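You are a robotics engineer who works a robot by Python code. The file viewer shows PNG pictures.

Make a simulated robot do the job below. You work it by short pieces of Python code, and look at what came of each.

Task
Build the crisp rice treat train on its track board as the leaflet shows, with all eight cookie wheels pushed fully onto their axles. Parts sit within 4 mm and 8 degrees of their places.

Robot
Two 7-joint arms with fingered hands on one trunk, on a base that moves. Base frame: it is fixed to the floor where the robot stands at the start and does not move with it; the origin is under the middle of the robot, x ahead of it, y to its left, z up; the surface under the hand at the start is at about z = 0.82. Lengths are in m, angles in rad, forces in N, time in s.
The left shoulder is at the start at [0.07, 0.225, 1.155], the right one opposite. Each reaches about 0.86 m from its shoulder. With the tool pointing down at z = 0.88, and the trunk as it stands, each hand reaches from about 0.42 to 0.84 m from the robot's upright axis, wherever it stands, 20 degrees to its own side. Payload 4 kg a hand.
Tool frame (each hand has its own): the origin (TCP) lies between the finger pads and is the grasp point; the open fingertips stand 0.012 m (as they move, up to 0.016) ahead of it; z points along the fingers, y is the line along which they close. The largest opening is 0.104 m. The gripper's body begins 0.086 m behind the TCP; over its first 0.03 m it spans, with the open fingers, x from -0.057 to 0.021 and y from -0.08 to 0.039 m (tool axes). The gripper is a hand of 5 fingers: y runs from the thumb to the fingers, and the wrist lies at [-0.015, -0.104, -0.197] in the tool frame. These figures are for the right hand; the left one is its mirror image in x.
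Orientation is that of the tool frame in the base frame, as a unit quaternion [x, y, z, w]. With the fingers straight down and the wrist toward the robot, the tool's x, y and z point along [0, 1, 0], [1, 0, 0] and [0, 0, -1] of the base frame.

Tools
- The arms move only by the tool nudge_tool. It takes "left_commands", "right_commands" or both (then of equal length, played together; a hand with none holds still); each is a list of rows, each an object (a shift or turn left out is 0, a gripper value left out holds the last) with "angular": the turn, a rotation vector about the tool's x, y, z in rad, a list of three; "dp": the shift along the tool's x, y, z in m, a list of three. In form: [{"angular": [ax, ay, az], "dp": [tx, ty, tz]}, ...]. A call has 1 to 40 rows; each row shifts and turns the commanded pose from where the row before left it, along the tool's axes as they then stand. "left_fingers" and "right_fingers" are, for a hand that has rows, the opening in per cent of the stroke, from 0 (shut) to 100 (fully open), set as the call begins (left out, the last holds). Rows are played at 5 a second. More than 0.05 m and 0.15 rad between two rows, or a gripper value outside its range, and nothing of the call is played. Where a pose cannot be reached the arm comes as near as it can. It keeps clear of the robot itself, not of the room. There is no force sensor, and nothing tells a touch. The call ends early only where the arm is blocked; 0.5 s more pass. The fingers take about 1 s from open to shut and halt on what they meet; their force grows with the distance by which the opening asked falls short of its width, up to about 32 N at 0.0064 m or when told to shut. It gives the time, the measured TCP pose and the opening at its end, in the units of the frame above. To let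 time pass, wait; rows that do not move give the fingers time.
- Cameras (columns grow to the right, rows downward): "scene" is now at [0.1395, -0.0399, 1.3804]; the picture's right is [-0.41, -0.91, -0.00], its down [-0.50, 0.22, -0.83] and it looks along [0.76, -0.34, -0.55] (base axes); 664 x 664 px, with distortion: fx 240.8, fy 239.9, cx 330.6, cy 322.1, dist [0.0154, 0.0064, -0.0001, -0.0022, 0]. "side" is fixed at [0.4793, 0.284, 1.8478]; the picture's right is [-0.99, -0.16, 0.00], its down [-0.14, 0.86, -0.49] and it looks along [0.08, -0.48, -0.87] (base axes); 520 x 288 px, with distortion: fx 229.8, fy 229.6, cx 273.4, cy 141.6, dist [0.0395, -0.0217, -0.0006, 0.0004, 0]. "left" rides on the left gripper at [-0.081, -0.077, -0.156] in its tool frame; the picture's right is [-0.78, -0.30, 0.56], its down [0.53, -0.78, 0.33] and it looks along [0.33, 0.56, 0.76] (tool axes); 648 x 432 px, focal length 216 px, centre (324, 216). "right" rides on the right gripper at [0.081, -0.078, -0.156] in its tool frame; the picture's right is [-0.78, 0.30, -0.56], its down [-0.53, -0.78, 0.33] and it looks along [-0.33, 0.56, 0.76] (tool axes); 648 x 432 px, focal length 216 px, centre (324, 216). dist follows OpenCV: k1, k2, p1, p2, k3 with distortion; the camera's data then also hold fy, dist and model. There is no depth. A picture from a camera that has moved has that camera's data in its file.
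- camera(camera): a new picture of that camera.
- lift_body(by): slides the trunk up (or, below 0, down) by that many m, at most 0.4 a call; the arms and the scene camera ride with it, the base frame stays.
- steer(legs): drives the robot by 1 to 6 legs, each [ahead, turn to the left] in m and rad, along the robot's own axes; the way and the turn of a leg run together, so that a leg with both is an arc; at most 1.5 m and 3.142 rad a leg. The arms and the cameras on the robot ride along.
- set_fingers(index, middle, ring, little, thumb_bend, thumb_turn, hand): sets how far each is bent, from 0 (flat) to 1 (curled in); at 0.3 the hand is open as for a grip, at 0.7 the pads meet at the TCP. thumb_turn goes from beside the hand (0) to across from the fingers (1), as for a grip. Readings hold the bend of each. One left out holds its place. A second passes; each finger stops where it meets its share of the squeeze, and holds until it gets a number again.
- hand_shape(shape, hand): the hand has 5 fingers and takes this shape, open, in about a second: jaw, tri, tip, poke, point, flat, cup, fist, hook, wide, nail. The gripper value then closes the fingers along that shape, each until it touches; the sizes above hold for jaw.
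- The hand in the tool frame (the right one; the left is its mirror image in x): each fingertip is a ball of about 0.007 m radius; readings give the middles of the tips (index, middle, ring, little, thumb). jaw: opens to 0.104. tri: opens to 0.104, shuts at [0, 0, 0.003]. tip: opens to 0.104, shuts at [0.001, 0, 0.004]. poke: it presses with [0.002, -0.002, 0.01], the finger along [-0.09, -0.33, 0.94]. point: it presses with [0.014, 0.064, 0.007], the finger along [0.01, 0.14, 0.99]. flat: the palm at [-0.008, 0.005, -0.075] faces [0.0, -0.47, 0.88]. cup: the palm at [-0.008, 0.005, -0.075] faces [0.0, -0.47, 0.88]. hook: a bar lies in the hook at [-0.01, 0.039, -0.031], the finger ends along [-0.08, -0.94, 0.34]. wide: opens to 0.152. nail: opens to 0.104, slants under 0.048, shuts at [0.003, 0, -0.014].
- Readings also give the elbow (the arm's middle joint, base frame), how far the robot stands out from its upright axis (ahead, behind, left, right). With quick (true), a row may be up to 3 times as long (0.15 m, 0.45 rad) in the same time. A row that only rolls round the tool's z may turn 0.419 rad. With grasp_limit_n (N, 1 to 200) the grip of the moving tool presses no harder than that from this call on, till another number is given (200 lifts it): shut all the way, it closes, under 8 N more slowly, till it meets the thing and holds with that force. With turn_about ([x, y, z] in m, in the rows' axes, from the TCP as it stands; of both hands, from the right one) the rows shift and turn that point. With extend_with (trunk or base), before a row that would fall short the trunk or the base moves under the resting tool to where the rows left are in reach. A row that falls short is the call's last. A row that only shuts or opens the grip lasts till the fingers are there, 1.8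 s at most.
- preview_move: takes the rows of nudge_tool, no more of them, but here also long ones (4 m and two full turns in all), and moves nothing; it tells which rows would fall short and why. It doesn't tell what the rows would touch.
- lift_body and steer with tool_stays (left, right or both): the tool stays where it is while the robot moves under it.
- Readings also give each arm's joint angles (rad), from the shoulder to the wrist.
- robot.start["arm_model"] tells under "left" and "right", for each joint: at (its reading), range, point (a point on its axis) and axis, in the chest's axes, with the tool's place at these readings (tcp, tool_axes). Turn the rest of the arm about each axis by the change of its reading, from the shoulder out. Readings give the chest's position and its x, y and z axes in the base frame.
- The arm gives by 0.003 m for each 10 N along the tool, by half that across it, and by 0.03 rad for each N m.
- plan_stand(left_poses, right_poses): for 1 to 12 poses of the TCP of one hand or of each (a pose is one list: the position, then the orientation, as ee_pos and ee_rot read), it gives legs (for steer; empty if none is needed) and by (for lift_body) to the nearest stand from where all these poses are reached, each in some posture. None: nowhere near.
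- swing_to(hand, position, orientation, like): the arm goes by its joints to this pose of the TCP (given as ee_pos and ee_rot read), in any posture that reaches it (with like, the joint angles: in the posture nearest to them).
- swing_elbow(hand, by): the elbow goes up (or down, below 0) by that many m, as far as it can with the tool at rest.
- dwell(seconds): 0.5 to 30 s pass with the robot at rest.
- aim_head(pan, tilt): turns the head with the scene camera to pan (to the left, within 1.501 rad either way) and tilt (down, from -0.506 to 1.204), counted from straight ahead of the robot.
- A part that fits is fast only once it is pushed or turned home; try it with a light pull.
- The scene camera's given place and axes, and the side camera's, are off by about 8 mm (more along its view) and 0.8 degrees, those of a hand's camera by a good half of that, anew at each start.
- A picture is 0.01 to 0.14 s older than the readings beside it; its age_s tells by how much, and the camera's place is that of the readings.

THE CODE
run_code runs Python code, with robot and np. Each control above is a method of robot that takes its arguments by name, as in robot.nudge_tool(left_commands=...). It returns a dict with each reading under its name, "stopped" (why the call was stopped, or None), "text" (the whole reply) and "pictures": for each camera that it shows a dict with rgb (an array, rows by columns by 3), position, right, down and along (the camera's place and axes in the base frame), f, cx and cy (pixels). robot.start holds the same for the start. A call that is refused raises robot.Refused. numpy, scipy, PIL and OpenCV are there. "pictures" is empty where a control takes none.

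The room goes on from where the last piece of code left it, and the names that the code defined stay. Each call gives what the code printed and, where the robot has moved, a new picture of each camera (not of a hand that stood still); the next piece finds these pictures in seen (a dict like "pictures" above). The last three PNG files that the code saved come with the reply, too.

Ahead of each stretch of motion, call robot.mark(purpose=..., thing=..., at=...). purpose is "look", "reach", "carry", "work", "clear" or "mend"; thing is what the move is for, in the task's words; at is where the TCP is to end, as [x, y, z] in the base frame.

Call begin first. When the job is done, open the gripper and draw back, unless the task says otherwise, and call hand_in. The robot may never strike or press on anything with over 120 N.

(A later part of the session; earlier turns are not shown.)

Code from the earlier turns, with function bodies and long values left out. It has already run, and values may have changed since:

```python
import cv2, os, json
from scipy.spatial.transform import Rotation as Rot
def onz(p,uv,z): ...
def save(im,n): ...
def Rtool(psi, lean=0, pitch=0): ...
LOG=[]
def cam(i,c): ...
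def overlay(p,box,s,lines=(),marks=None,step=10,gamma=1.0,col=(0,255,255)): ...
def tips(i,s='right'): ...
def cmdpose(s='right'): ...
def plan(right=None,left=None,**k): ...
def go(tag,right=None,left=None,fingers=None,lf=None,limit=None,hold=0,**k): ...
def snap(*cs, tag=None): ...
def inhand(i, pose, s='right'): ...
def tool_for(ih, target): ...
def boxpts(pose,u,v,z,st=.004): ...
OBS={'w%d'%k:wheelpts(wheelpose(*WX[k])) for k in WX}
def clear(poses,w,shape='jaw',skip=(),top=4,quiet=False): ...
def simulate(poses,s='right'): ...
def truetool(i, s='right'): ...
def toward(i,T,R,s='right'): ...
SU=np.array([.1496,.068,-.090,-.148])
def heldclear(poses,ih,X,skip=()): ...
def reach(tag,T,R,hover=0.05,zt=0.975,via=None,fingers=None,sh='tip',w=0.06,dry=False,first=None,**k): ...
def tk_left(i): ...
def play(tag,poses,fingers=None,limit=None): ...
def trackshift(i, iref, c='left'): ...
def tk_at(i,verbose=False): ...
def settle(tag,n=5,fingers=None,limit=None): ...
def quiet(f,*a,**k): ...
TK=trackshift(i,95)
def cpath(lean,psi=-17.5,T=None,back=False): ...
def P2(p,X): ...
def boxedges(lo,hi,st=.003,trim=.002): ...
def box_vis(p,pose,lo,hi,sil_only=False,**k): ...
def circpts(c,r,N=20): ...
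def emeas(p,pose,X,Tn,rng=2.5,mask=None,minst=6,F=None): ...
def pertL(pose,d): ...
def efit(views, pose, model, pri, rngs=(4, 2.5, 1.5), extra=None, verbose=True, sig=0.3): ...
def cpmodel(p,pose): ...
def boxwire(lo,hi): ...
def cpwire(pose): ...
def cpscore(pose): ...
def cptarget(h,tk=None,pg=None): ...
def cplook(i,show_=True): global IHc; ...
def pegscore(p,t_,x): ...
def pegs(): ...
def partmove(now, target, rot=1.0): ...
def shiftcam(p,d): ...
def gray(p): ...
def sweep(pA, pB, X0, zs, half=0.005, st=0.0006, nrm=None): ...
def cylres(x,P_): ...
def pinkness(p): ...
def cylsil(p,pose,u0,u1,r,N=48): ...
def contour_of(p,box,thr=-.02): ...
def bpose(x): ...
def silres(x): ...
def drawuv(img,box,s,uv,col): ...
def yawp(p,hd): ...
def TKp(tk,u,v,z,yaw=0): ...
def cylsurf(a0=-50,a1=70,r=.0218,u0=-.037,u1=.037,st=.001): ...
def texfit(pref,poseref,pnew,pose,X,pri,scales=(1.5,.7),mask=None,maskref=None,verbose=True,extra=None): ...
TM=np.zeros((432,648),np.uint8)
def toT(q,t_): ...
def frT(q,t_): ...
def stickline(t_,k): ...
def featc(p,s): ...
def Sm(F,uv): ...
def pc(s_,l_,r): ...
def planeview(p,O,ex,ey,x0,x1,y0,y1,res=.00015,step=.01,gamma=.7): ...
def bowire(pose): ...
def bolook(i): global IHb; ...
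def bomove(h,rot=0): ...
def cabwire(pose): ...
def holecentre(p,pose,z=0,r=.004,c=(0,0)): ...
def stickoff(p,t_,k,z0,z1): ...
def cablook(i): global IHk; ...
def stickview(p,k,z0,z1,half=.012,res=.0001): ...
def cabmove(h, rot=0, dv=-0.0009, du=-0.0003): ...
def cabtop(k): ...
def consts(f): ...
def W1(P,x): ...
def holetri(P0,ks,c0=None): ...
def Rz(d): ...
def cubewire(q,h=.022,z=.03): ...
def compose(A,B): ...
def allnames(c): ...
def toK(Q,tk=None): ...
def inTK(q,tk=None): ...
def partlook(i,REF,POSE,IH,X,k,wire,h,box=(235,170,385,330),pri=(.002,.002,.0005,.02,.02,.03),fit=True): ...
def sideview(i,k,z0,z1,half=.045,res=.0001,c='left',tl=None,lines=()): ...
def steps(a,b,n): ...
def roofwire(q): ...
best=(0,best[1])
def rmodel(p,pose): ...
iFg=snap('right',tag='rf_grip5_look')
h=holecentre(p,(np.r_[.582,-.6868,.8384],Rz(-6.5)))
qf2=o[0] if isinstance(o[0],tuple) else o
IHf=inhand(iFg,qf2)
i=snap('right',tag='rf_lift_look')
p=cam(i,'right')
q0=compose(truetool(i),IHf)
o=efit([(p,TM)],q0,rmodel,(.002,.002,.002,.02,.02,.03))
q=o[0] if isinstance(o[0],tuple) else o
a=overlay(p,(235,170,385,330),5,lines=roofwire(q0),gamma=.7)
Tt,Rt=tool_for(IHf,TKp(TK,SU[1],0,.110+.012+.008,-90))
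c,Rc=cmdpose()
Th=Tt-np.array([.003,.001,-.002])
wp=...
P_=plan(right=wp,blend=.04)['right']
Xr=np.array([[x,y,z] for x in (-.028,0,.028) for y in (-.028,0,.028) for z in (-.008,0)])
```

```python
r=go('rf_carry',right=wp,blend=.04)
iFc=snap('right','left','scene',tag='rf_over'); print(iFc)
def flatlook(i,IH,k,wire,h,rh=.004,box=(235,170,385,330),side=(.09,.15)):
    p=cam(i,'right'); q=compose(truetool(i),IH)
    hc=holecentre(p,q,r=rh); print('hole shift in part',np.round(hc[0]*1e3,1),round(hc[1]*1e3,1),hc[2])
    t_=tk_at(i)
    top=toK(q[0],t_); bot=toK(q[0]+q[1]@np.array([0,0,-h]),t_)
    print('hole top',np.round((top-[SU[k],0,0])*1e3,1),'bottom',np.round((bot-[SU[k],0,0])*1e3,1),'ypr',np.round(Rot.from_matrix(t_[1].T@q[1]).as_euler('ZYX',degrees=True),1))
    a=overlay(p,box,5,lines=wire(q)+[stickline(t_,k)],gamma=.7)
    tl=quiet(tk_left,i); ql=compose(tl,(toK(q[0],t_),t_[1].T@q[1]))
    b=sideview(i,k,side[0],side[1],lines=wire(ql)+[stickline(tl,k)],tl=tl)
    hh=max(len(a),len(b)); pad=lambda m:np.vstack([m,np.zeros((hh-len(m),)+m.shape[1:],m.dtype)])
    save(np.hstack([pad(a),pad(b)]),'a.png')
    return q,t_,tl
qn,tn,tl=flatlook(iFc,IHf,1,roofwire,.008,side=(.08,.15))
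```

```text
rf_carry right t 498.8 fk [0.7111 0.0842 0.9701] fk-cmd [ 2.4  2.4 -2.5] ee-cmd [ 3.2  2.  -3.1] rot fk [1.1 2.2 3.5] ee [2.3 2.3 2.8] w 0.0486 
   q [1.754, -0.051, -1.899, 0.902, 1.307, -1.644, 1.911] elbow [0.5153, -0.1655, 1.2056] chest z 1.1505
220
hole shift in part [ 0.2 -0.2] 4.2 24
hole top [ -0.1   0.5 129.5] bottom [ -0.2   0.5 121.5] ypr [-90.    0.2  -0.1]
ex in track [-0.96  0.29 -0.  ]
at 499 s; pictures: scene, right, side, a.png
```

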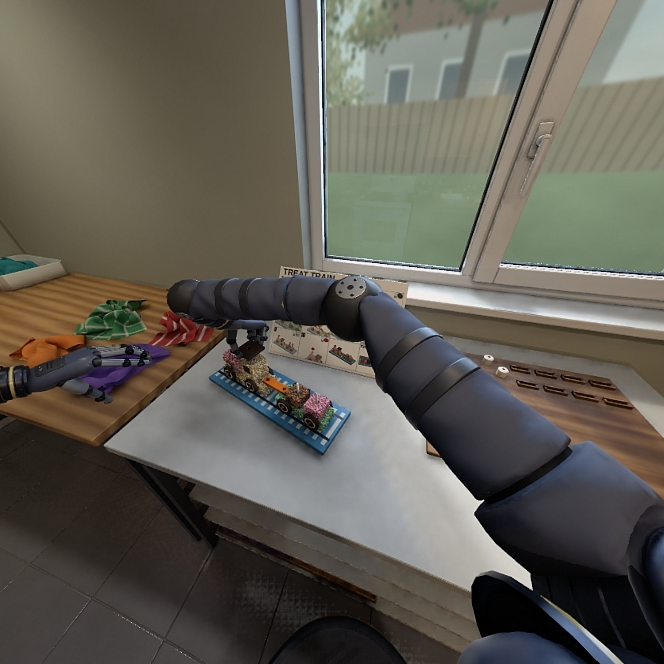

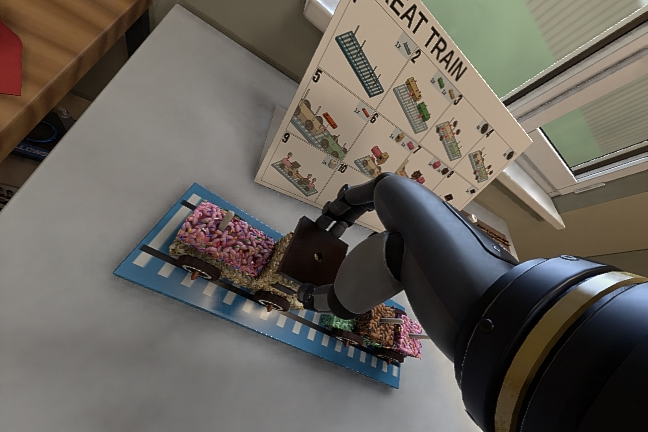

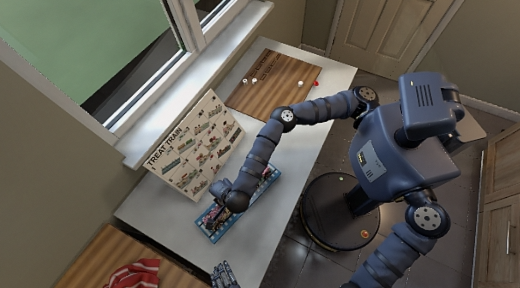

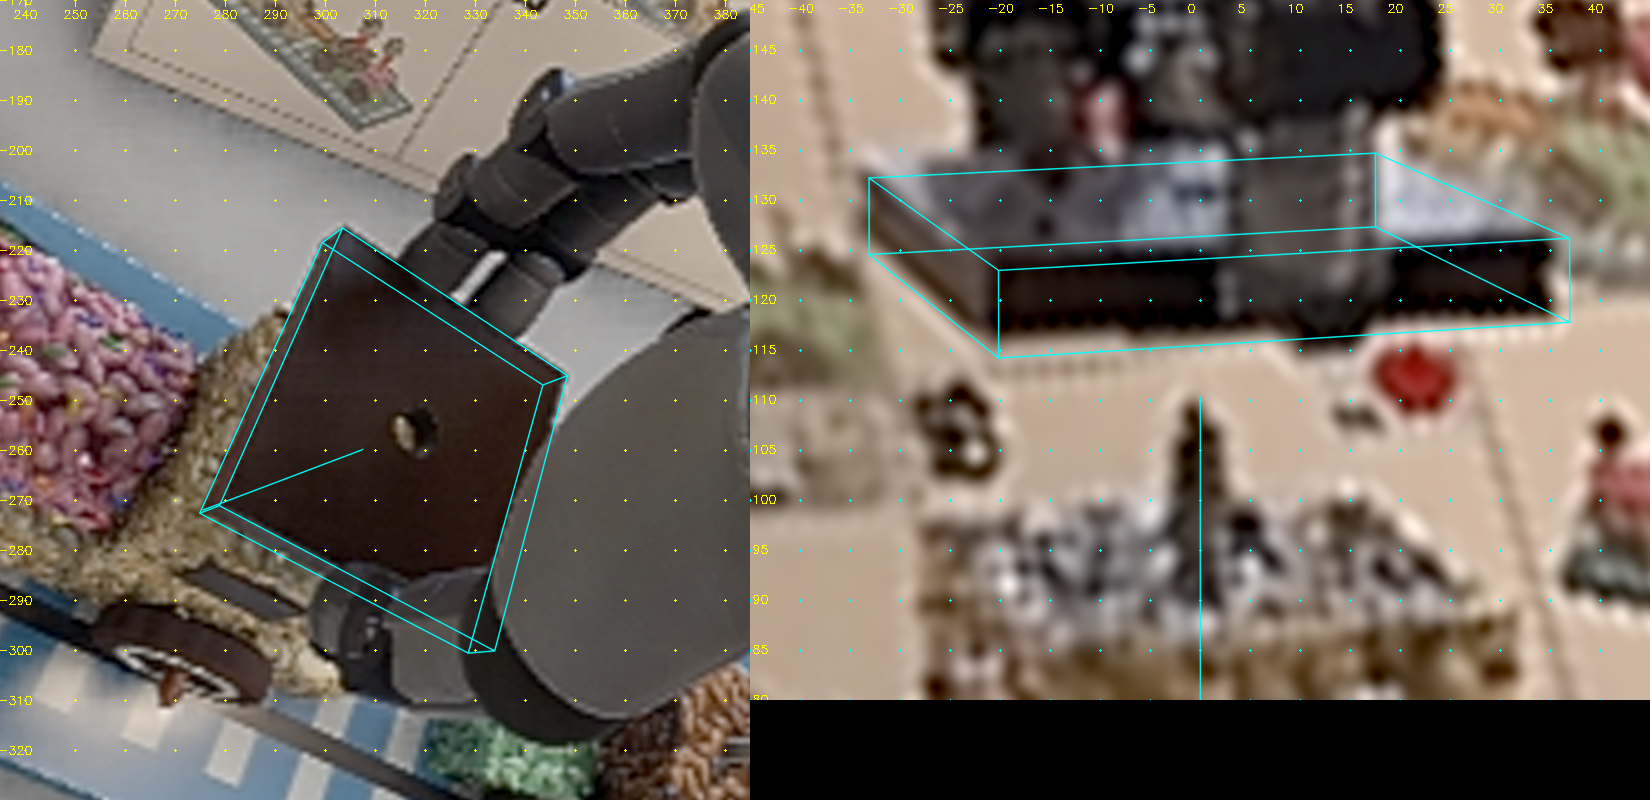

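```python
dl=tn[1]@np.array([.0009,.0007,.0015])
qc=(qn[0]+dl,qn[1]); IHf=inhand(iFc,qc)
a=partmove(qc,TKp(tn,SU[1]+.0002,0,.124,-90)); b=partmove(qc,TKp(tn,SU[1]+.0002,0,.1015,-90))
r=play('rf_in',[a]+steps(a,b,6))
i=snap('right','left',tag='rf_in_look'); print(i)
qn,tn,tl=flatlook(i,IHf,1,roofwire,.008,side=(.06,.13))
```

```text
rf_in right t 500.6 fk [0.7125 0.0823 0.9408] fk-cmd [ 3.6  1.9 -2.3] ee-cmd [ 3.6  3.1 -1.4] rot fk [3.1 3.6 2.7] ee [4.6 2.1 3.6] w 0.0482 
   q [1.607, -0.026, -1.721, 0.904, 1.075, -1.696, 1.906] elbow [0.5231, -0.1666, 1.1651] chest z 1.1555
221
hole shift in part [-0.2 -1.2] 3.8 24
hole top [  0.7  -0.6 102.7] bottom [ 0.7 -0.6 94.7] ypr [-89.9   0.2   0. ]
ex in track [-0.96  0.29  0.  ]
at 501 s; pictures: scene, right, side, a.png
```

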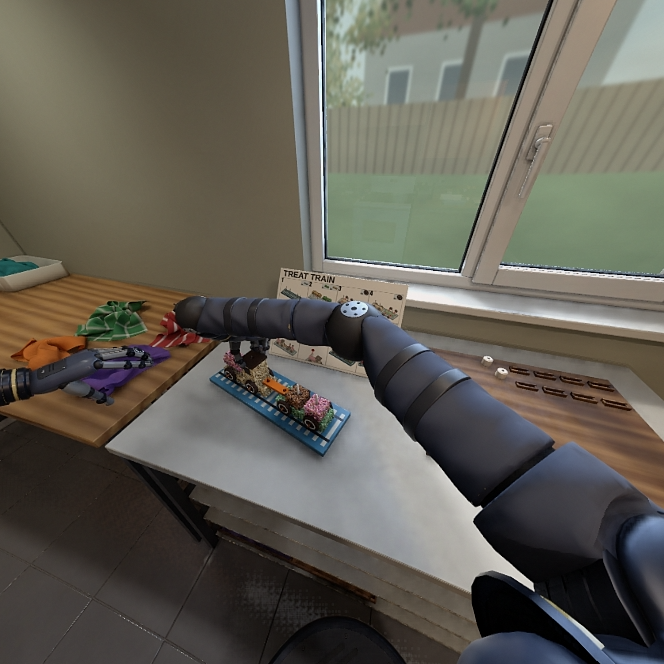

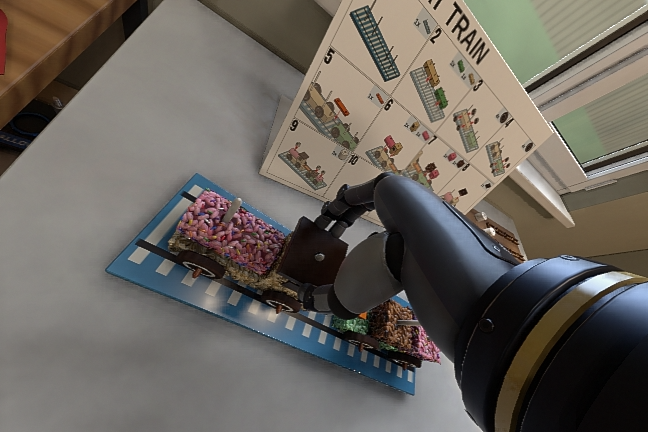

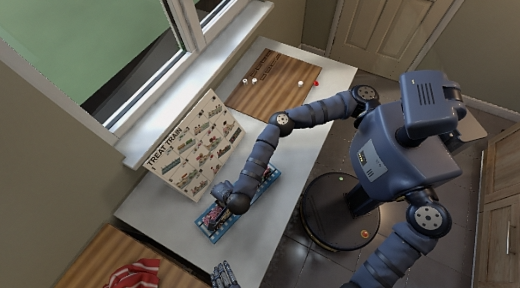

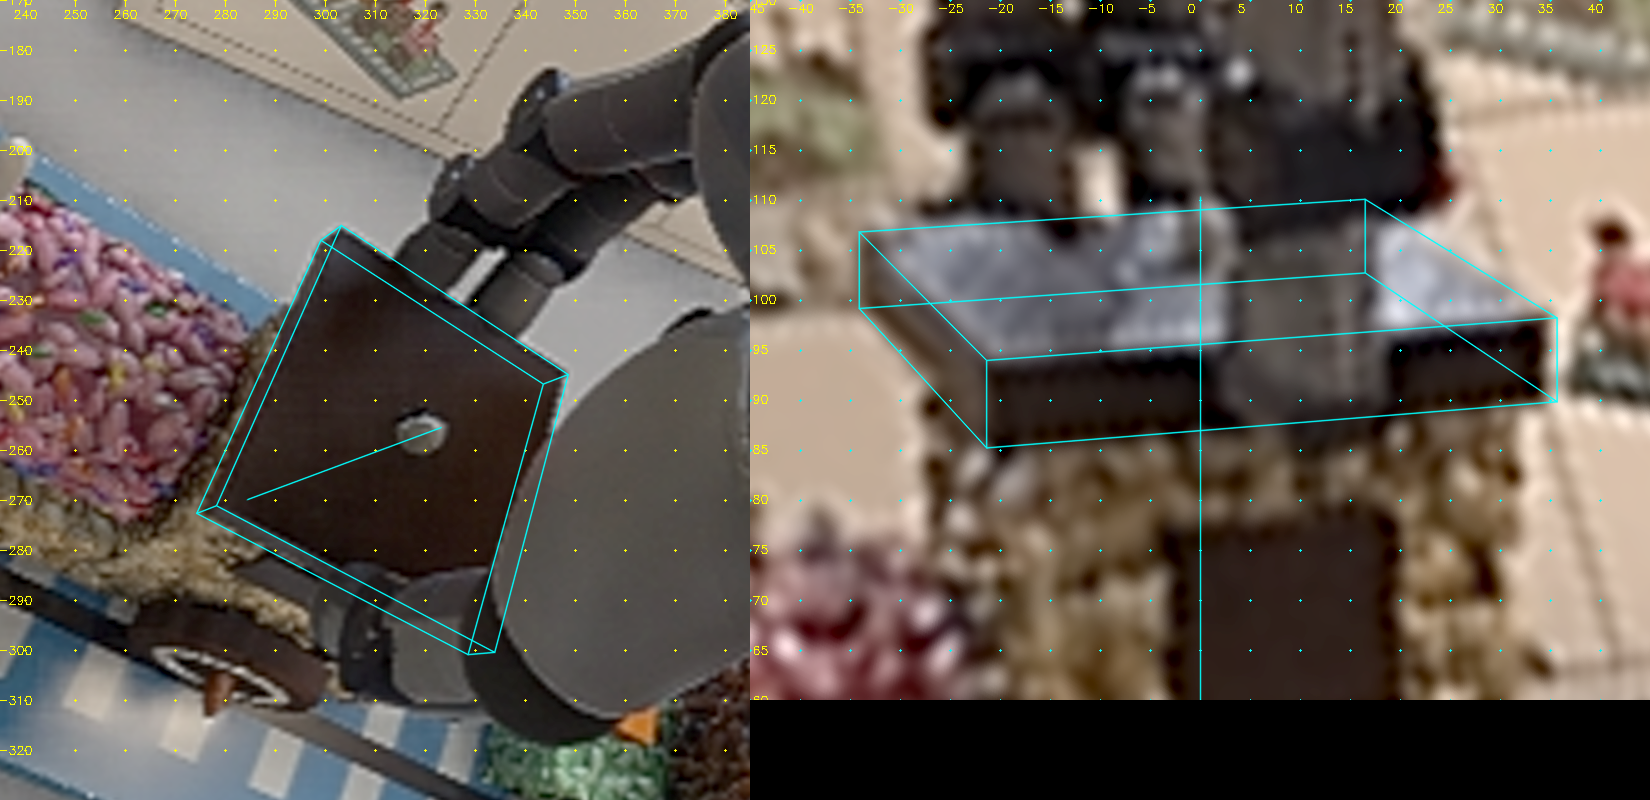

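```python
c,Rc=cmdpose()
r=play('rf_set',[(c+np.array([0,0,-.0018]),Rc)])
robot.mark(purpose='clear',thing='chocolate roof',at=[float(c[0]),float(c[1]),float(c[2]+.06)])
r=settle('rf_open',8,fingers=72)
i=snap('right','left',tag='rf_open_look'); print(i)
t_=tk_at(i); p=cam(i,'right')
o=efit([(p,TM)],TKp(t_,SU[1],0,.101,-90),rmodel,(.002,.002,.001,.01,.01,.05)); q=o[0] if isinstance(o[0],tuple) else o
print(np.round(toK(q[0],t_)*1e3,1),np.round(Rot.from_matrix(t_[1].T@q[1]).as_euler('ZYX',degrees=True),1))
print(np.round(toK(tips(i),t_)*1e3,1))
tl=quiet(tk_left,i)
a=overlay(p,(235,170,385,330),5,lines=roofwire(q),gamma=.7)
b=sideview(i,1,.05,.13,lines=roofwire(TKp(tl,SU[1],0,.101,-90)),tl=tl)
save(np.hstack([a,b]),'a.png')
print(trackshift(i,98)[0])
```

```text
rf_set right t 501.0 fk [0.7123 0.0828 0.9416] fk-cmd [3.9 2.8 0.2] ee-cmd [4.  3.3 0.1] rot fk [3.9 0.8 3.5] ee [4.6 2.1 3.6] w 0.0482 
   q [1.607, -0.028, -1.721, 0.902, 1.073, -1.695, 1.906] elbow [0.5231, -0.1666, 1.1651] chest z 1.1556
rf_open t 503.6 w 0.076 tips [[0.0094, 0.044, 0.0033], [-0.0007, -0.0461, 0.0033]] [0.41, 0.41, 0.95, 0.96, 0.4, 0.99]
223
efit n [81] mad 0.14 d [ 1.4  2.1  0.2 -5.8  2.5  5.6] sd [0.3 0.2 0.6 8.2 7.5 4.9]
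[ 70.1  -1.4 101.2] [-89.7   0.1  -0.3]
[[ 76.9 -47.1 102.7]
 [ 59.8 -47.1 101.5]
 [ 41.3   4.2 160.9]
 [ 31.4   5.1 167.3]
 [ 66.5  43.  102. ]]
ex in track [-0.96  0.29 -0.  ]
board du 0.0 dv 0.1 mm yaw 0.02 deg ncc 0.94
[0.6725 0.0274 0.8341]
at 504 s; pictures: scene, right, side, a.png
```

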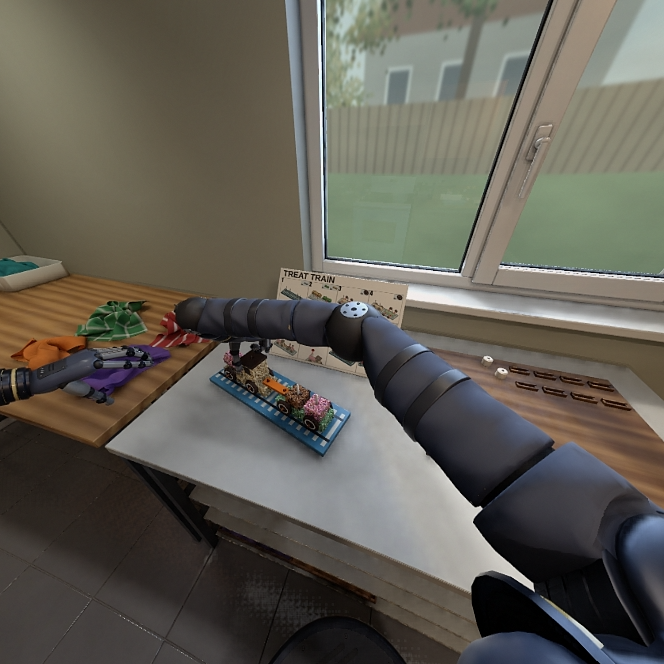

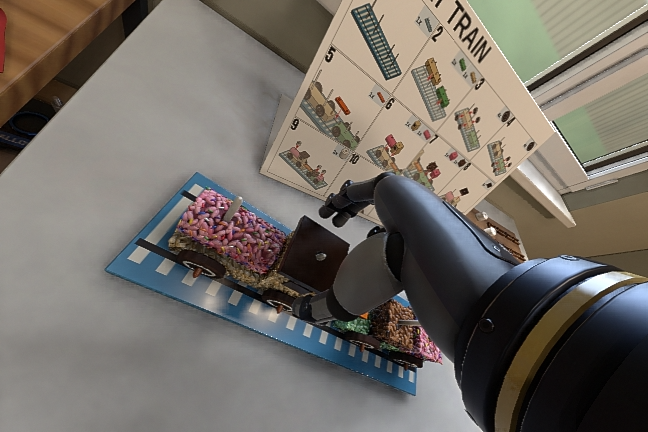

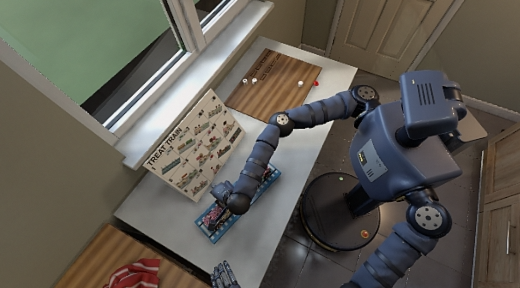

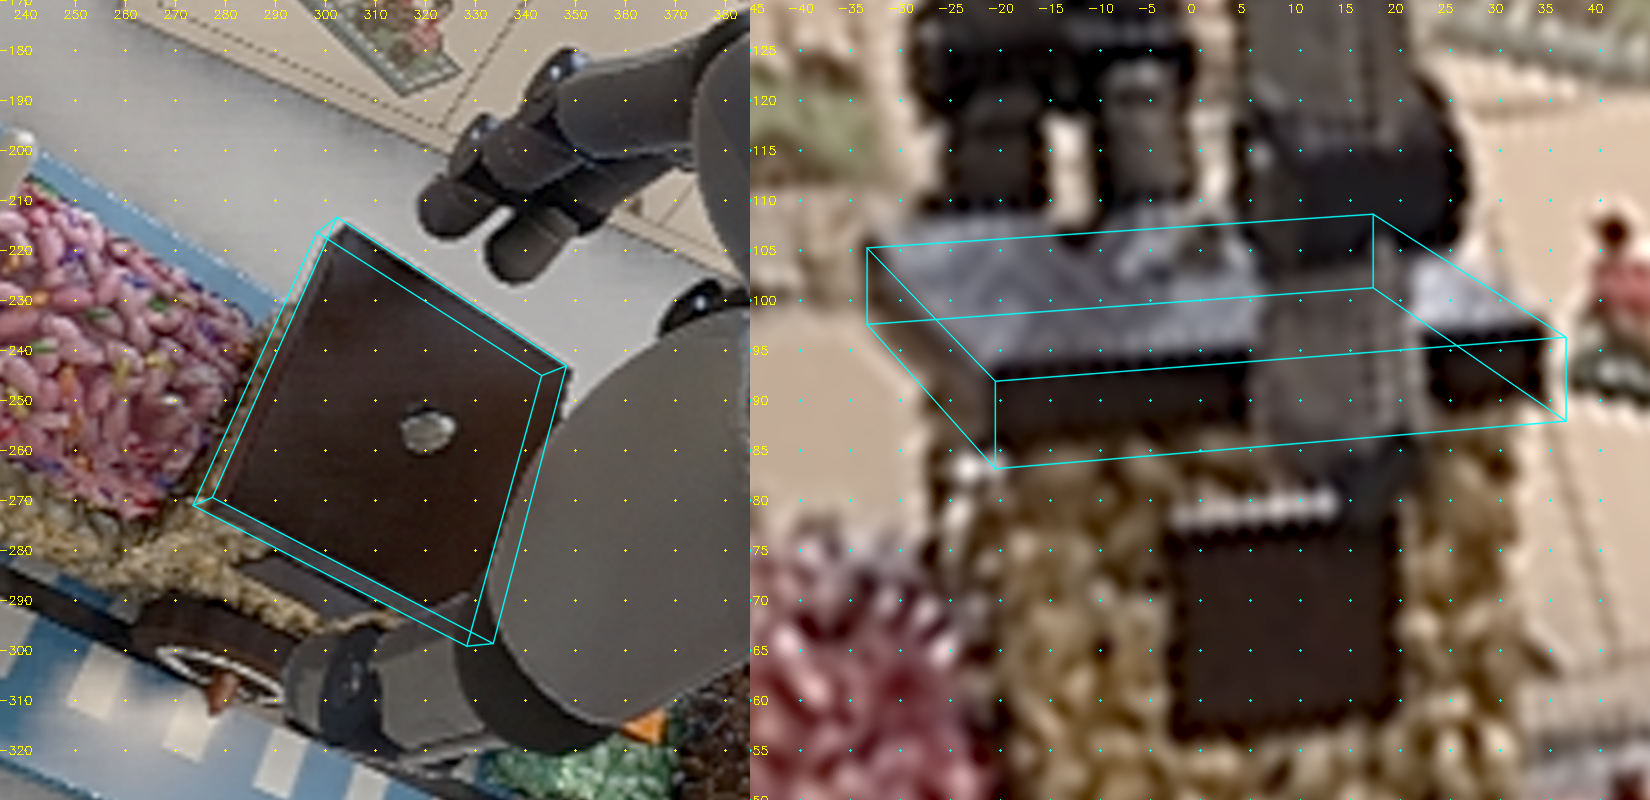

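```python
ims=[]
for k in (191,196,198,204,205):
    t_=tk_at(k)
    ims.append(planeview(cam(k,'right'),W1(t_,[SU[1],0,.093]),t_[1][:,0],t_[1][:,1],-.03,.03,-.03,.03,res=.00019,step=.01,gamma=.9))
save(np.hstack(ims),'a.png')
# photo-consistency of top texture against height
g=np.mgrid[-.02:.0201:.0005,-.02:.0201:.0005].reshape(2,-1).T; g=g[np.hypot(*g.T)>.012]
def samp(k,z,off=(0,0)):
    t_=tk_at(k); p=cam(k,'right'); Xw=t_[0]+np.c_[g[:,0]+SU[1]+off[0],g[:,1]+off[1],np.full(len(g),z)]@t_[1].T
    uv=P2(p,Xw).astype(np.float32); G=cv2.GaussianBlur(p['rgb'].astype(np.float32).mean(2),(0,0),.8)
    return cv2.remap(G,uv[:,0][None],uv[:,1][None],cv2.INTER_LINEAR)[0]
for a_,b_ in ((191,198),(191,205),(191,196),(196,205),(191,204)):
    zs=np.arange(.088,.1011,.0005); cc=[np.corrcoef(samp(a_,z),samp(b_,z))[0,1] for z in zs]
    print(a_,b_,'z',zs[int(np.argmax(cc))].round(4),round(max(cc),2))
```

```text
191 198 z 0.093 0.62
191 205 z 0.0925 0.39
191 196 z 0.0925 0.74
196 205 z 0.093 0.32
191 204 z 0.0925 0.43
at 504 s; pictures: a.png
```

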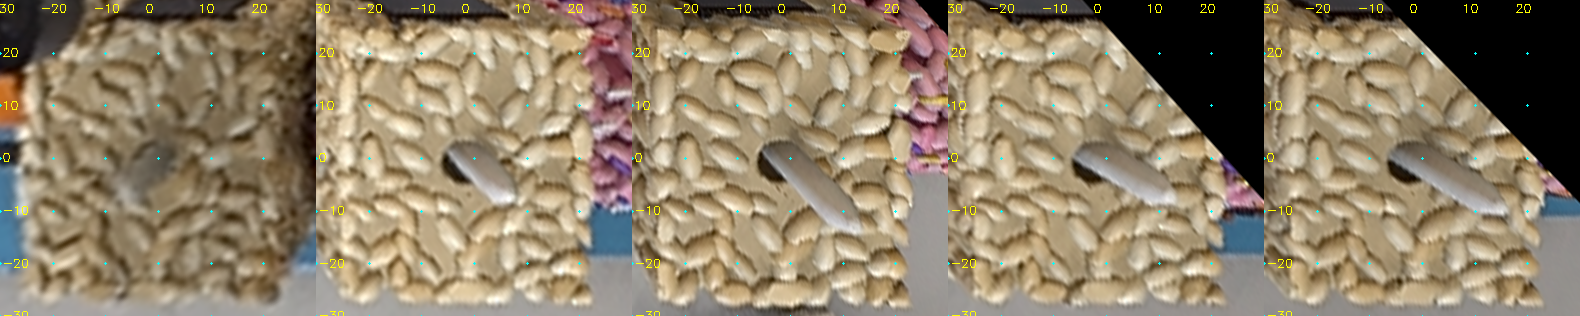

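```python
OBS['roof_on']=boxpts(TKp(TK,SU[1],0,0,0),(-.028,.028),(-.028,.028),(.093,.103))
MM={}
I3=np.eye(3)
ims=[]
for nm,c0,ks in (('m1',(.7967,-.6382,.8556),(208,209,218,219)),('m2',(.7419,-.6508,.8556),(200,208,209,219)),('m3',(.4717,-.6721,.8556),(163,164,208,219))):
    P0=(np.array(c0),I3); print(nm)
    try:
        X_,res_=holetri(P0,ks); print(X_,np.round(res_,1).tolist()); MM[nm]=(X_,I3)
    except Exception as e: print(e); MM[nm]=P0
    ims.append(np.hstack([planeview(cam(k,'right'),P0[0],I3[:,0],I3[:,1],-.025,.025,-.025,.025,res=.00017,step=.005,gamma=1.3) for k in ks]))
save(np.vstack(ims),'a.png')
```

```text
m1
208 (array([ 0.0027, -0.0002]), np.float64(0.003327068708815416), 23)
209 (array([-0.0016,  0.0001]), np.float64(0.0036197448407261964), 24)
218 (array([ 0.0004, -0.    ]), np.float64(0.0035514064955605214), 24)
219 (array([0.0011, 0.0004]), np.float64(0.0036164917115490878), 24)
[ 0.8101 -0.64    0.8485] [[0.0, 0.0], [-0.0, -0.5], [-0.2, 0.3], [0.2, 0.2]]
m2
200 (array([ 0.0015, -0.0004]), np.float64(0.003730221345387069), 11)
208 (array([ 0.0029, -0.0006]), np.float64(0.003231522084561984), 24)
209 (array([-0.0008, -0.0006]), np.float64(0.0033741827100240572), 24)
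219 (array([ 0.0018, -0.0003]), np.float64(0.0034244708891572593), 24)
[ 0.7437 -0.6514  0.8553] [[0.3, -0.3], [-0.4, 0.7], [0.2, -1.1], [0.1, 0.3]]
m3
163 (array([ 0.0007, -0.0016]), np.float64(0.003507127987796382), 11)
164 (array([ 0.    , -0.0016]), np.float64(0.0035497962064246435), 8)
208 (array([ 0.0011, -0.0012]), np.float64(0.0036045652840766074), 14)
219 (array([-0.0001, -0.0011]), np.float64(0.0038440141835131914), 19)
[ 0.4721 -0.6735  0.8551] [[-0.3, 0.6], [0.1, -0.5], [-0.3, 1.0], [0.5, -1.5]]
at 504 s; pictures: a.png
```

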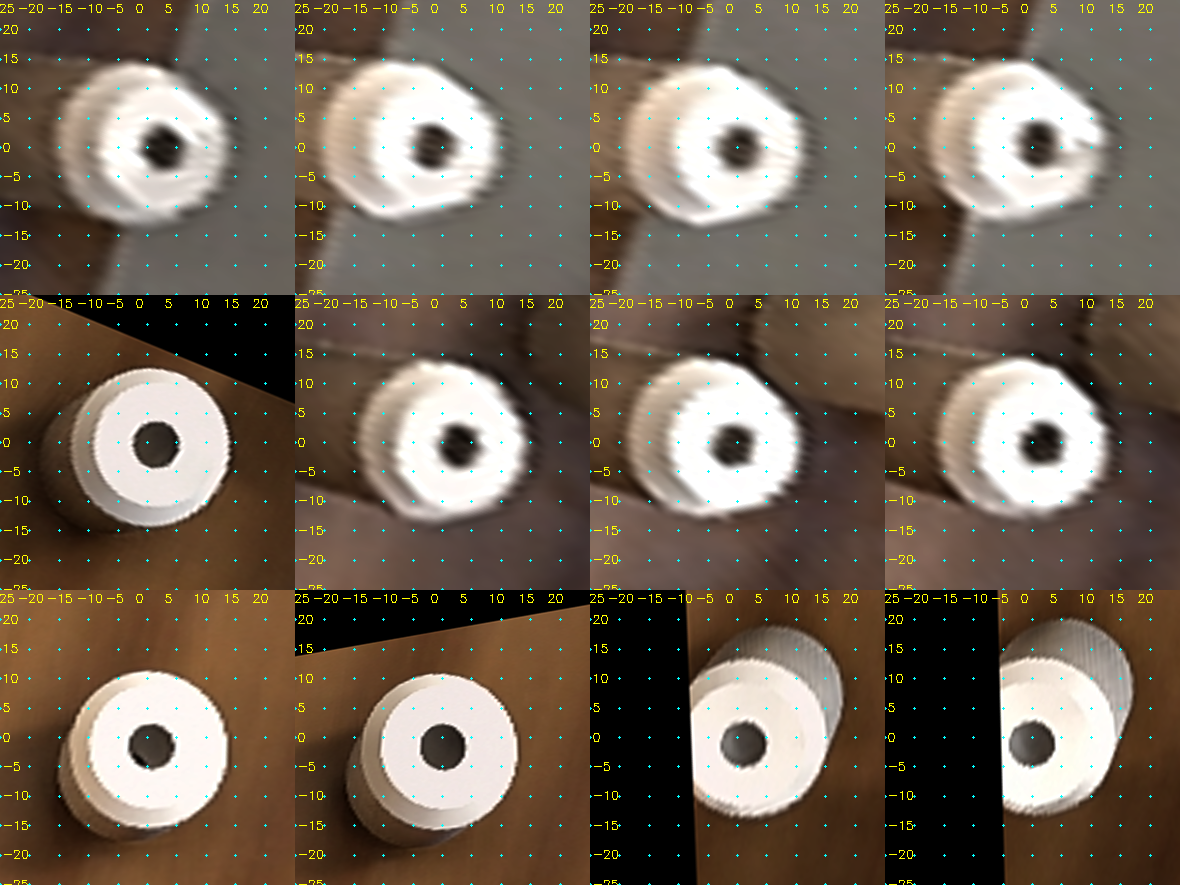

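```python
MM['m1']=(np.array([.7975,-.6383,.8553]),I3); MM['m2']=(np.array([.7437,-.6514,.8553]),I3); MM['m3']=(np.array([.4721,-.6735,.8553]),I3)
c,Rc=cmdpose()
r=go('rf_up',right=[(c+np.array([0,0,.035]),Rc),(c+np.array([-.008,-.02,.055]),Rc)],blend=.02)
i=snap('right','left',tag='rf_up_look'); print(i)
t_=tk_at(i); p=cam(i,'right'); tl=quiet(tk_left,i)
for z in (.101,.103):
    o=efit([(p,TM)],TKp(t_,SU[1],0,z,-90),rmodel,(.002,.002,.0003,.01,.01,.05)); q=o[0] if isinstance(o[0],tuple) else o
    print(np.round(toK(q[0],t_)*1e3,1),np.round(Rot.from_matrix(t_[1].T@q[1]).as_euler('ZYX',degrees=True),1))
a=overlay(p,(200,170,350,330),5,lines=roofwire(q),gamma=.7)
b=sideview(i,1,.05,.13,lines=roofwire(TKp(tl,SU[1],0,.103,-90))+[stickline(tl,1)],tl=tl)
save(np.hstack([a,b]),'a.png')
```

```text
rf_up right t 504.5 fk [0.7043 0.0628 0.9944] fk-cmd [ 3.3  3.  -1.9] ee-cmd [ 3.3  2.1 -1.5] rot fk [4.6 3.2 3.9] ee [7.3 1.3 3.7] w 0.0761 
   q [1.688, 0.059, -1.662, 1.051, 1.1, -1.798, 1.911] elbow [0.5331, -0.1949, 1.191] chest z 1.1555
224
efit n [104] mad 0.35 d [  1.    0.7   0.2 -16.5  -7.1  -0.5] sd [0.1 0.1 0.3 8.1 7.6 4.7]
[ 68.7  -1.  101.2] [-90.   -0.4  -0.9]
efit n [108] mad 0.37 d [  0.3   1.2  -0.  -11.7  -0.7   1.9] sd [0.1 0.1 0.3 8.1 7.7 4.7]
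[ 69.2  -0.3 103. ] [-89.9  -0.   -0.7]
ex in track [-0.96  0.29 -0.  ]
at 504 s; pictures: scene, right, side, a.png
```

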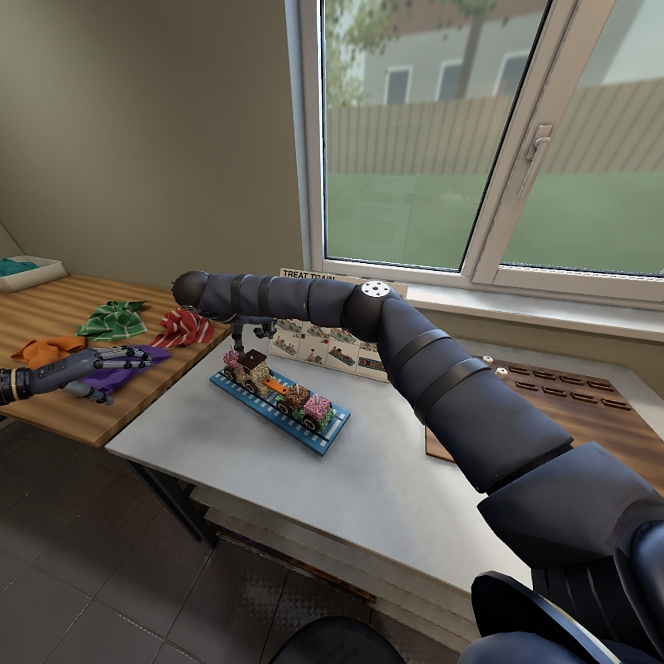

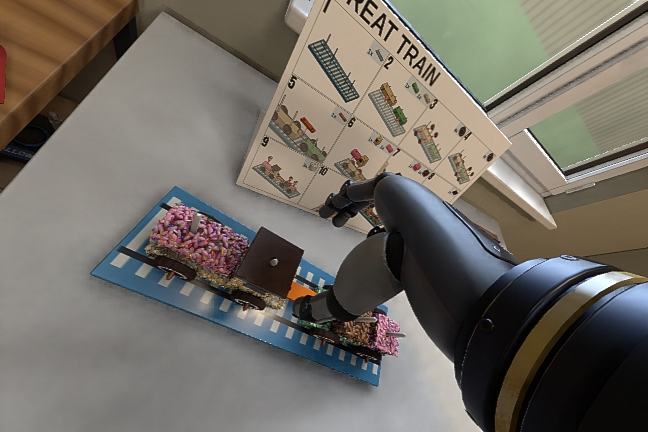

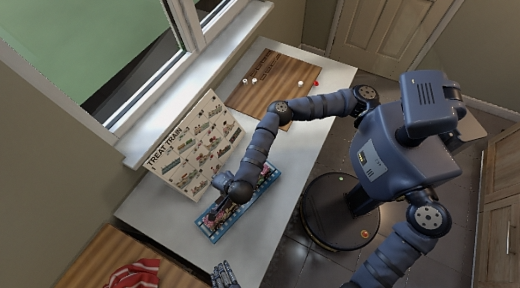

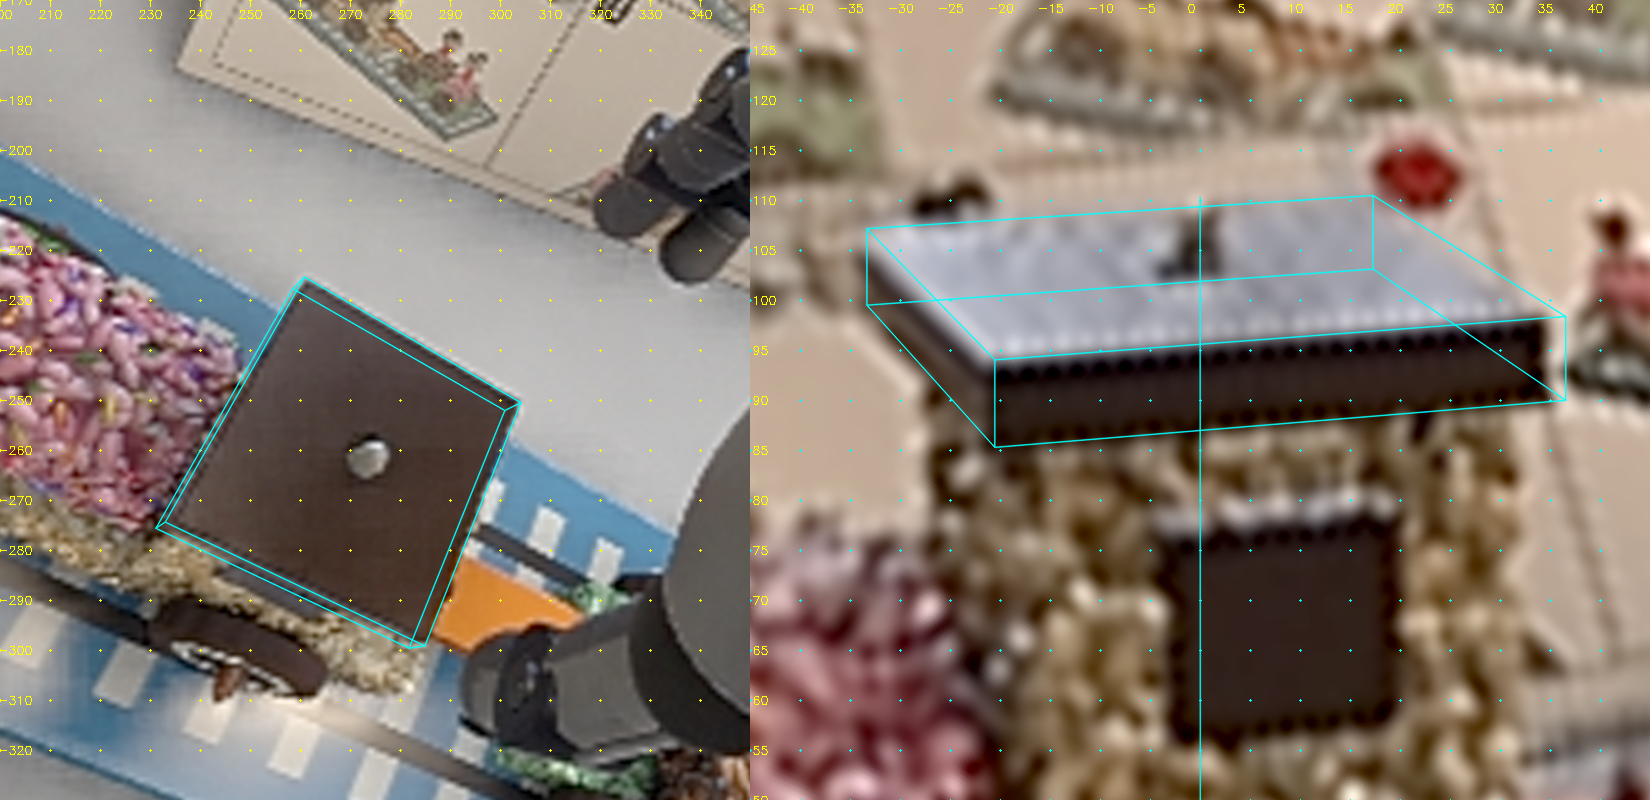

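```python
def mwire(q,r=.0137,rt=.011,h=.025):
    a=np.linspace(0,2*np.pi,33); C=lambda r_,z:q[0]+np.c_[r_*np.cos(a),r_*np.sin(a),np.full(33,z)]@q[1].T
    return [C(rt,0),C(r,-.003),C(r,-h+.003),C(.004,0)]
GOM=np.array([-.0005,-.001,.0033])
Rm=Rtool(-33.4); TMm=MM['m2'][0]+np.array([0,0,-.008])-Rm@GOM
via=[(np.array([.67,-.10,1.005]),Rm),(np.array([.665,-.40,1.0]),Rm),(np.array([.725,-.60,.96]),Rm)]
print('down:'); clear([(TMm+np.array([0,0,h]),Rm) for h in (0,.01,.02)],.052,'tri',skip=('m2',))
reach('m2_reach',TMm-np.array([.003,.002,-.002]),Rm,hover=.05,via=via,sh='tri',w=.076,fingers=48,dry=True)
```

```text
down:
clear mm [('m1', 11.3, 1), ('leaflet', 200.1, 22), ('m3', 201.7, 21)]
20 rows
clear mm [('m1', 40.0, 2), ('m2', 43.5, 14), ('roof_on', 59.2, 14), ('s2', 61.0, 14)]
ik err 0.0000 margin 0.23 [ 1.19  1.71 -1.43  1.46  1.11 -0.91  0.99] elbow z 1.17
not played
at 504 s; pictures: none, as the robot has not moved
```

```python
robot.mark(purpose='reach',thing='marshmallow',at=[float(x) for x in TMm])
reach('m2_reach',TMm-np.array([.003,.002,-.002]),Rm,hover=.05,via=via,sh='tri',w=.076,fingers=48)
iMh=snap('right',tag='m2_hover'); print(iMh)
def mmodel(p,pose,r=.0137,rt=.011,h=.025):
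    c=pose[1].T@(p['position']-pose[0]); az=np.arctan2(c[1],c[0])
    X=[];Tn=[]
    def arc(r_,z,a0,a1,n):
        for a in np.linspace(a0,a1,n): X.append([r_*np.cos(a),r_*np.sin(a),z]); Tn.append([-np.sin(a),np.cos(a),0])
    arc(.004,0,0,2*np.pi*15/16,16)
    return np.array(X),np.array(Tn)
def mfit(i,q0,box=(235,170,385,330),show_=True):
    p=cam(i,'right'); best_=None
    # coarse: darkest disc near the expected hole
    G=cv2.GaussianBlur(p['rgb'].astype(np.float32).mean(2),(0,0),1.0)
    g=np.mgrid[-.005:.0051:.0005,-.005:.0051:.0005].reshape(2,-1).T
    a=np.linspace(0,2*np.pi,12,endpoint=False); cs=np.c_[np.cos(a),np.sin(a)]
    sc=[]
    for d in g:
        def val(r_):
            uv=P2(p,q0[0]+np.c_[d+r_*cs,np.zeros(12)]@q0[1].T).astype(np.float32)
            return cv2.remap(G,uv[:,0][None],uv[:,1][None],cv2.INTER_LINEAR).mean()
        sc.append(val(.0056)-val(.0024))
    d=g[int(np.argmax(sc))]
    q=(q0[0]+q0[1]@np.r_[d,0],q0[1]); h=holecentre(p,q); q=(q[0]+q[1]@np.r_[h[0],0],q[1])
    print('marsh',np.round(q[0],4),'shift',np.round(q0[1].T@(q[0]-q0[0])*1e3,1),'r',round(h[1]*1e3,1),h[2])
    if show_: save(overlay(p,box,5,lines=mwire(q),gamma=1.1),'a.png')
    return q
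qm=mfit(iMh,MM['m2'])
print(np.round((tips(iMh)-qm[0])@Rm*1e3,1))
p=cam(iMh,'right'); print(holecentre(p,MM['m1']))
```

```text
20 rows
clear mm [('m1', 40.0, 2), ('m2', 43.5, 14), ('roof_on', 59.2, 14), ('s2', 61.0, 14)]
ik err 0.0000 margin 0.23 [ 1.19  1.71 -1.43  1.46  1.11 -0.91  0.99] elbow z 1.17
m2_reach right t 509.0 fk [ 0.7431 -0.6507  0.9009] fk-cmd [ 1.3  3.4 -1.7] ee-cmd [ 0.7  3.8 -2.6] rot fk [ 3.  -4.   0.9] ee [ 4.6 -4.3 -2.4] w 0.0498 
   q [1.81, 1.717, -1.936, 1.47, 1.038, -0.998, 0.942] elbow [0.3403, -0.6409, 1.1373] chest z 1.1528
225
marsh [ 0.7428 -0.6517  0.8553] shift [-0.9 -0.3  0. ] r 3.8 24
[[  10.6   31.7  -41.1]
 [  -7.4   31.9  -41.5]
 [ -24.6   -7.7  -99.7]
 [ -36.1   -9.2 -107.8]
 [   1.4  -33.7  -42.6]]
(array([-0.0006,  0.    ]), np.float64(0.0036589489787436677), 24)
at 509 s; pictures: scene, right, side, a.png
```

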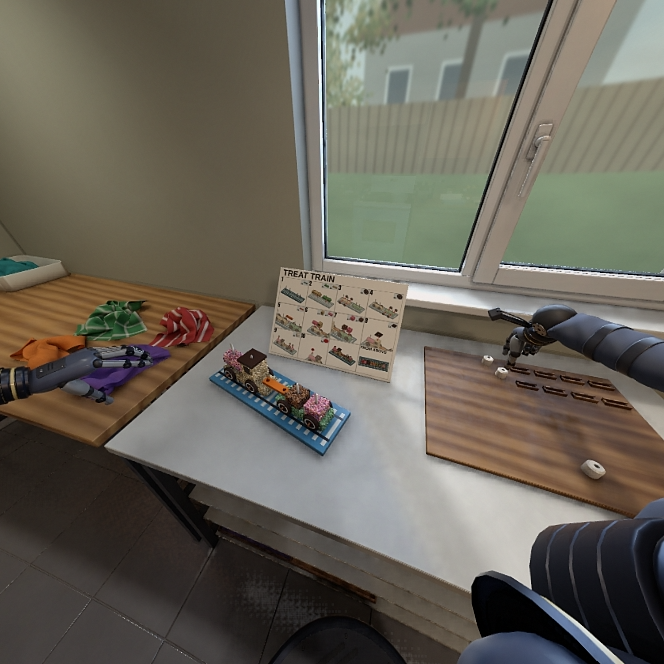

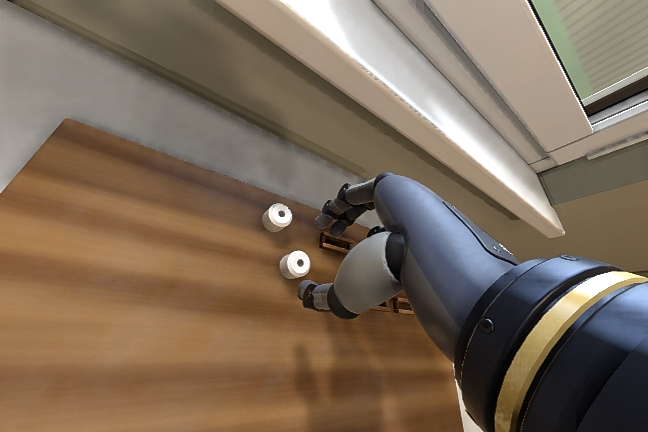

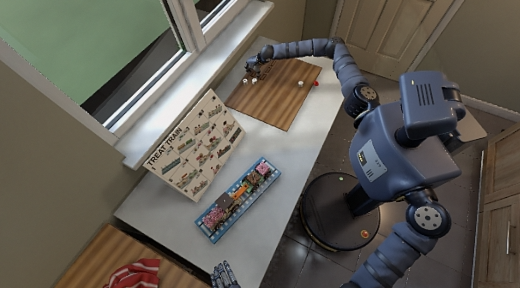

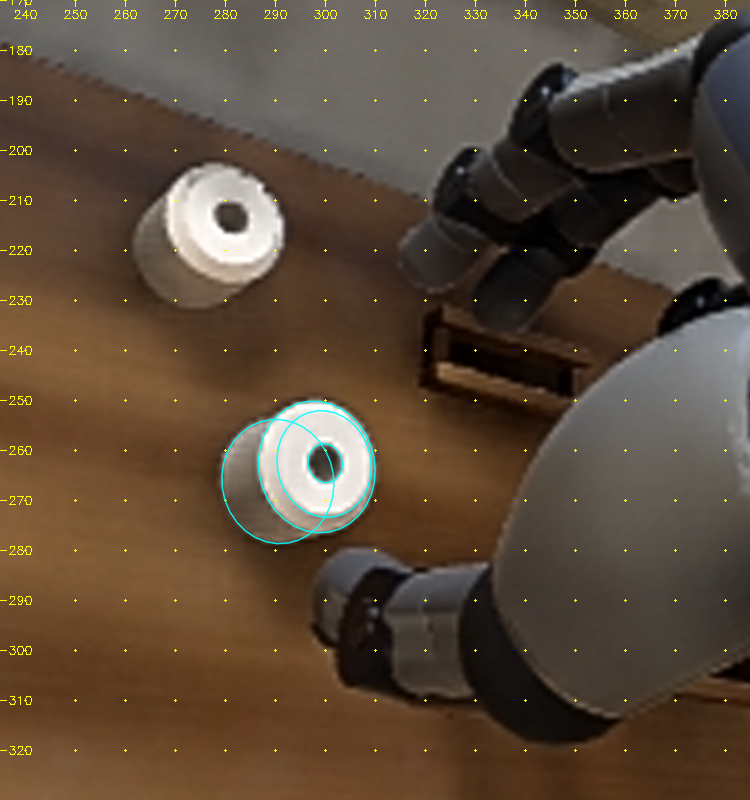

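```python
p=cam(iMh,'right')
rk=np.array([onz(p,uv,.838) for uv in ((320,232),(319,247),(350,243))]); print(np.round(rk,4))
TMm=qm[0]+np.array([0,0,-.0075])-Rm@GOM
tl_=(tips(iMh)-truetool(iMh)[0])@truetool(iMh)[1]
tw=TMm+tl_@Rm.T
dmin=min(np.linalg.norm(a[:2]-b[:2]) for a in tw[[0,1,4]] for b in rk); print('rack gap',dmin)
if dmin>.014:
    r=go('m2_down',right=[toward(iMh,TMm,Rm)])
    iMd=snap('right',tag='m2_down_look'); print(iMd)
    qm1=mfit(iMd,qm)
    print(np.round((tips(iMd)-qm1[0])@Rm*1e3,1))
```

```text
[[ 0.7795 -0.6962  0.838 ]
 [ 0.7605 -0.6906  0.838 ]
 [ 0.7624 -0.7423  0.838 ]]
rack gap 0.015129131105925467
m2_down right t 510.4 fk [ 0.7457 -0.652   0.8512] fk-cmd [ 3.4  3.2 -1.6] ee-cmd [ 2.8  4.1 -1.7] rot fk [-0.5  0.2 -2. ] ee [-0.8  3.  -1.5] w 0.0499 
   q [1.719, 1.66, -2.03, 1.412, 1.028, -0.85, 1.045] elbow [0.3569, -0.6313, 1.1443] chest z 1.1528
226
marsh [ 0.7421 -0.6525  0.8553] shift [-0.7 -0.8  0. ] r 3.6 24
[[ 11.9  34.8   8.8]
 [ -6.1  35.    8.2]
 [-22.6  -4.5 -50.4]
 [-34.   -6.  -58.5]
 [  3.  -30.6   6.9]]
at 510 s; pictures: scene, right, side, a.png
```

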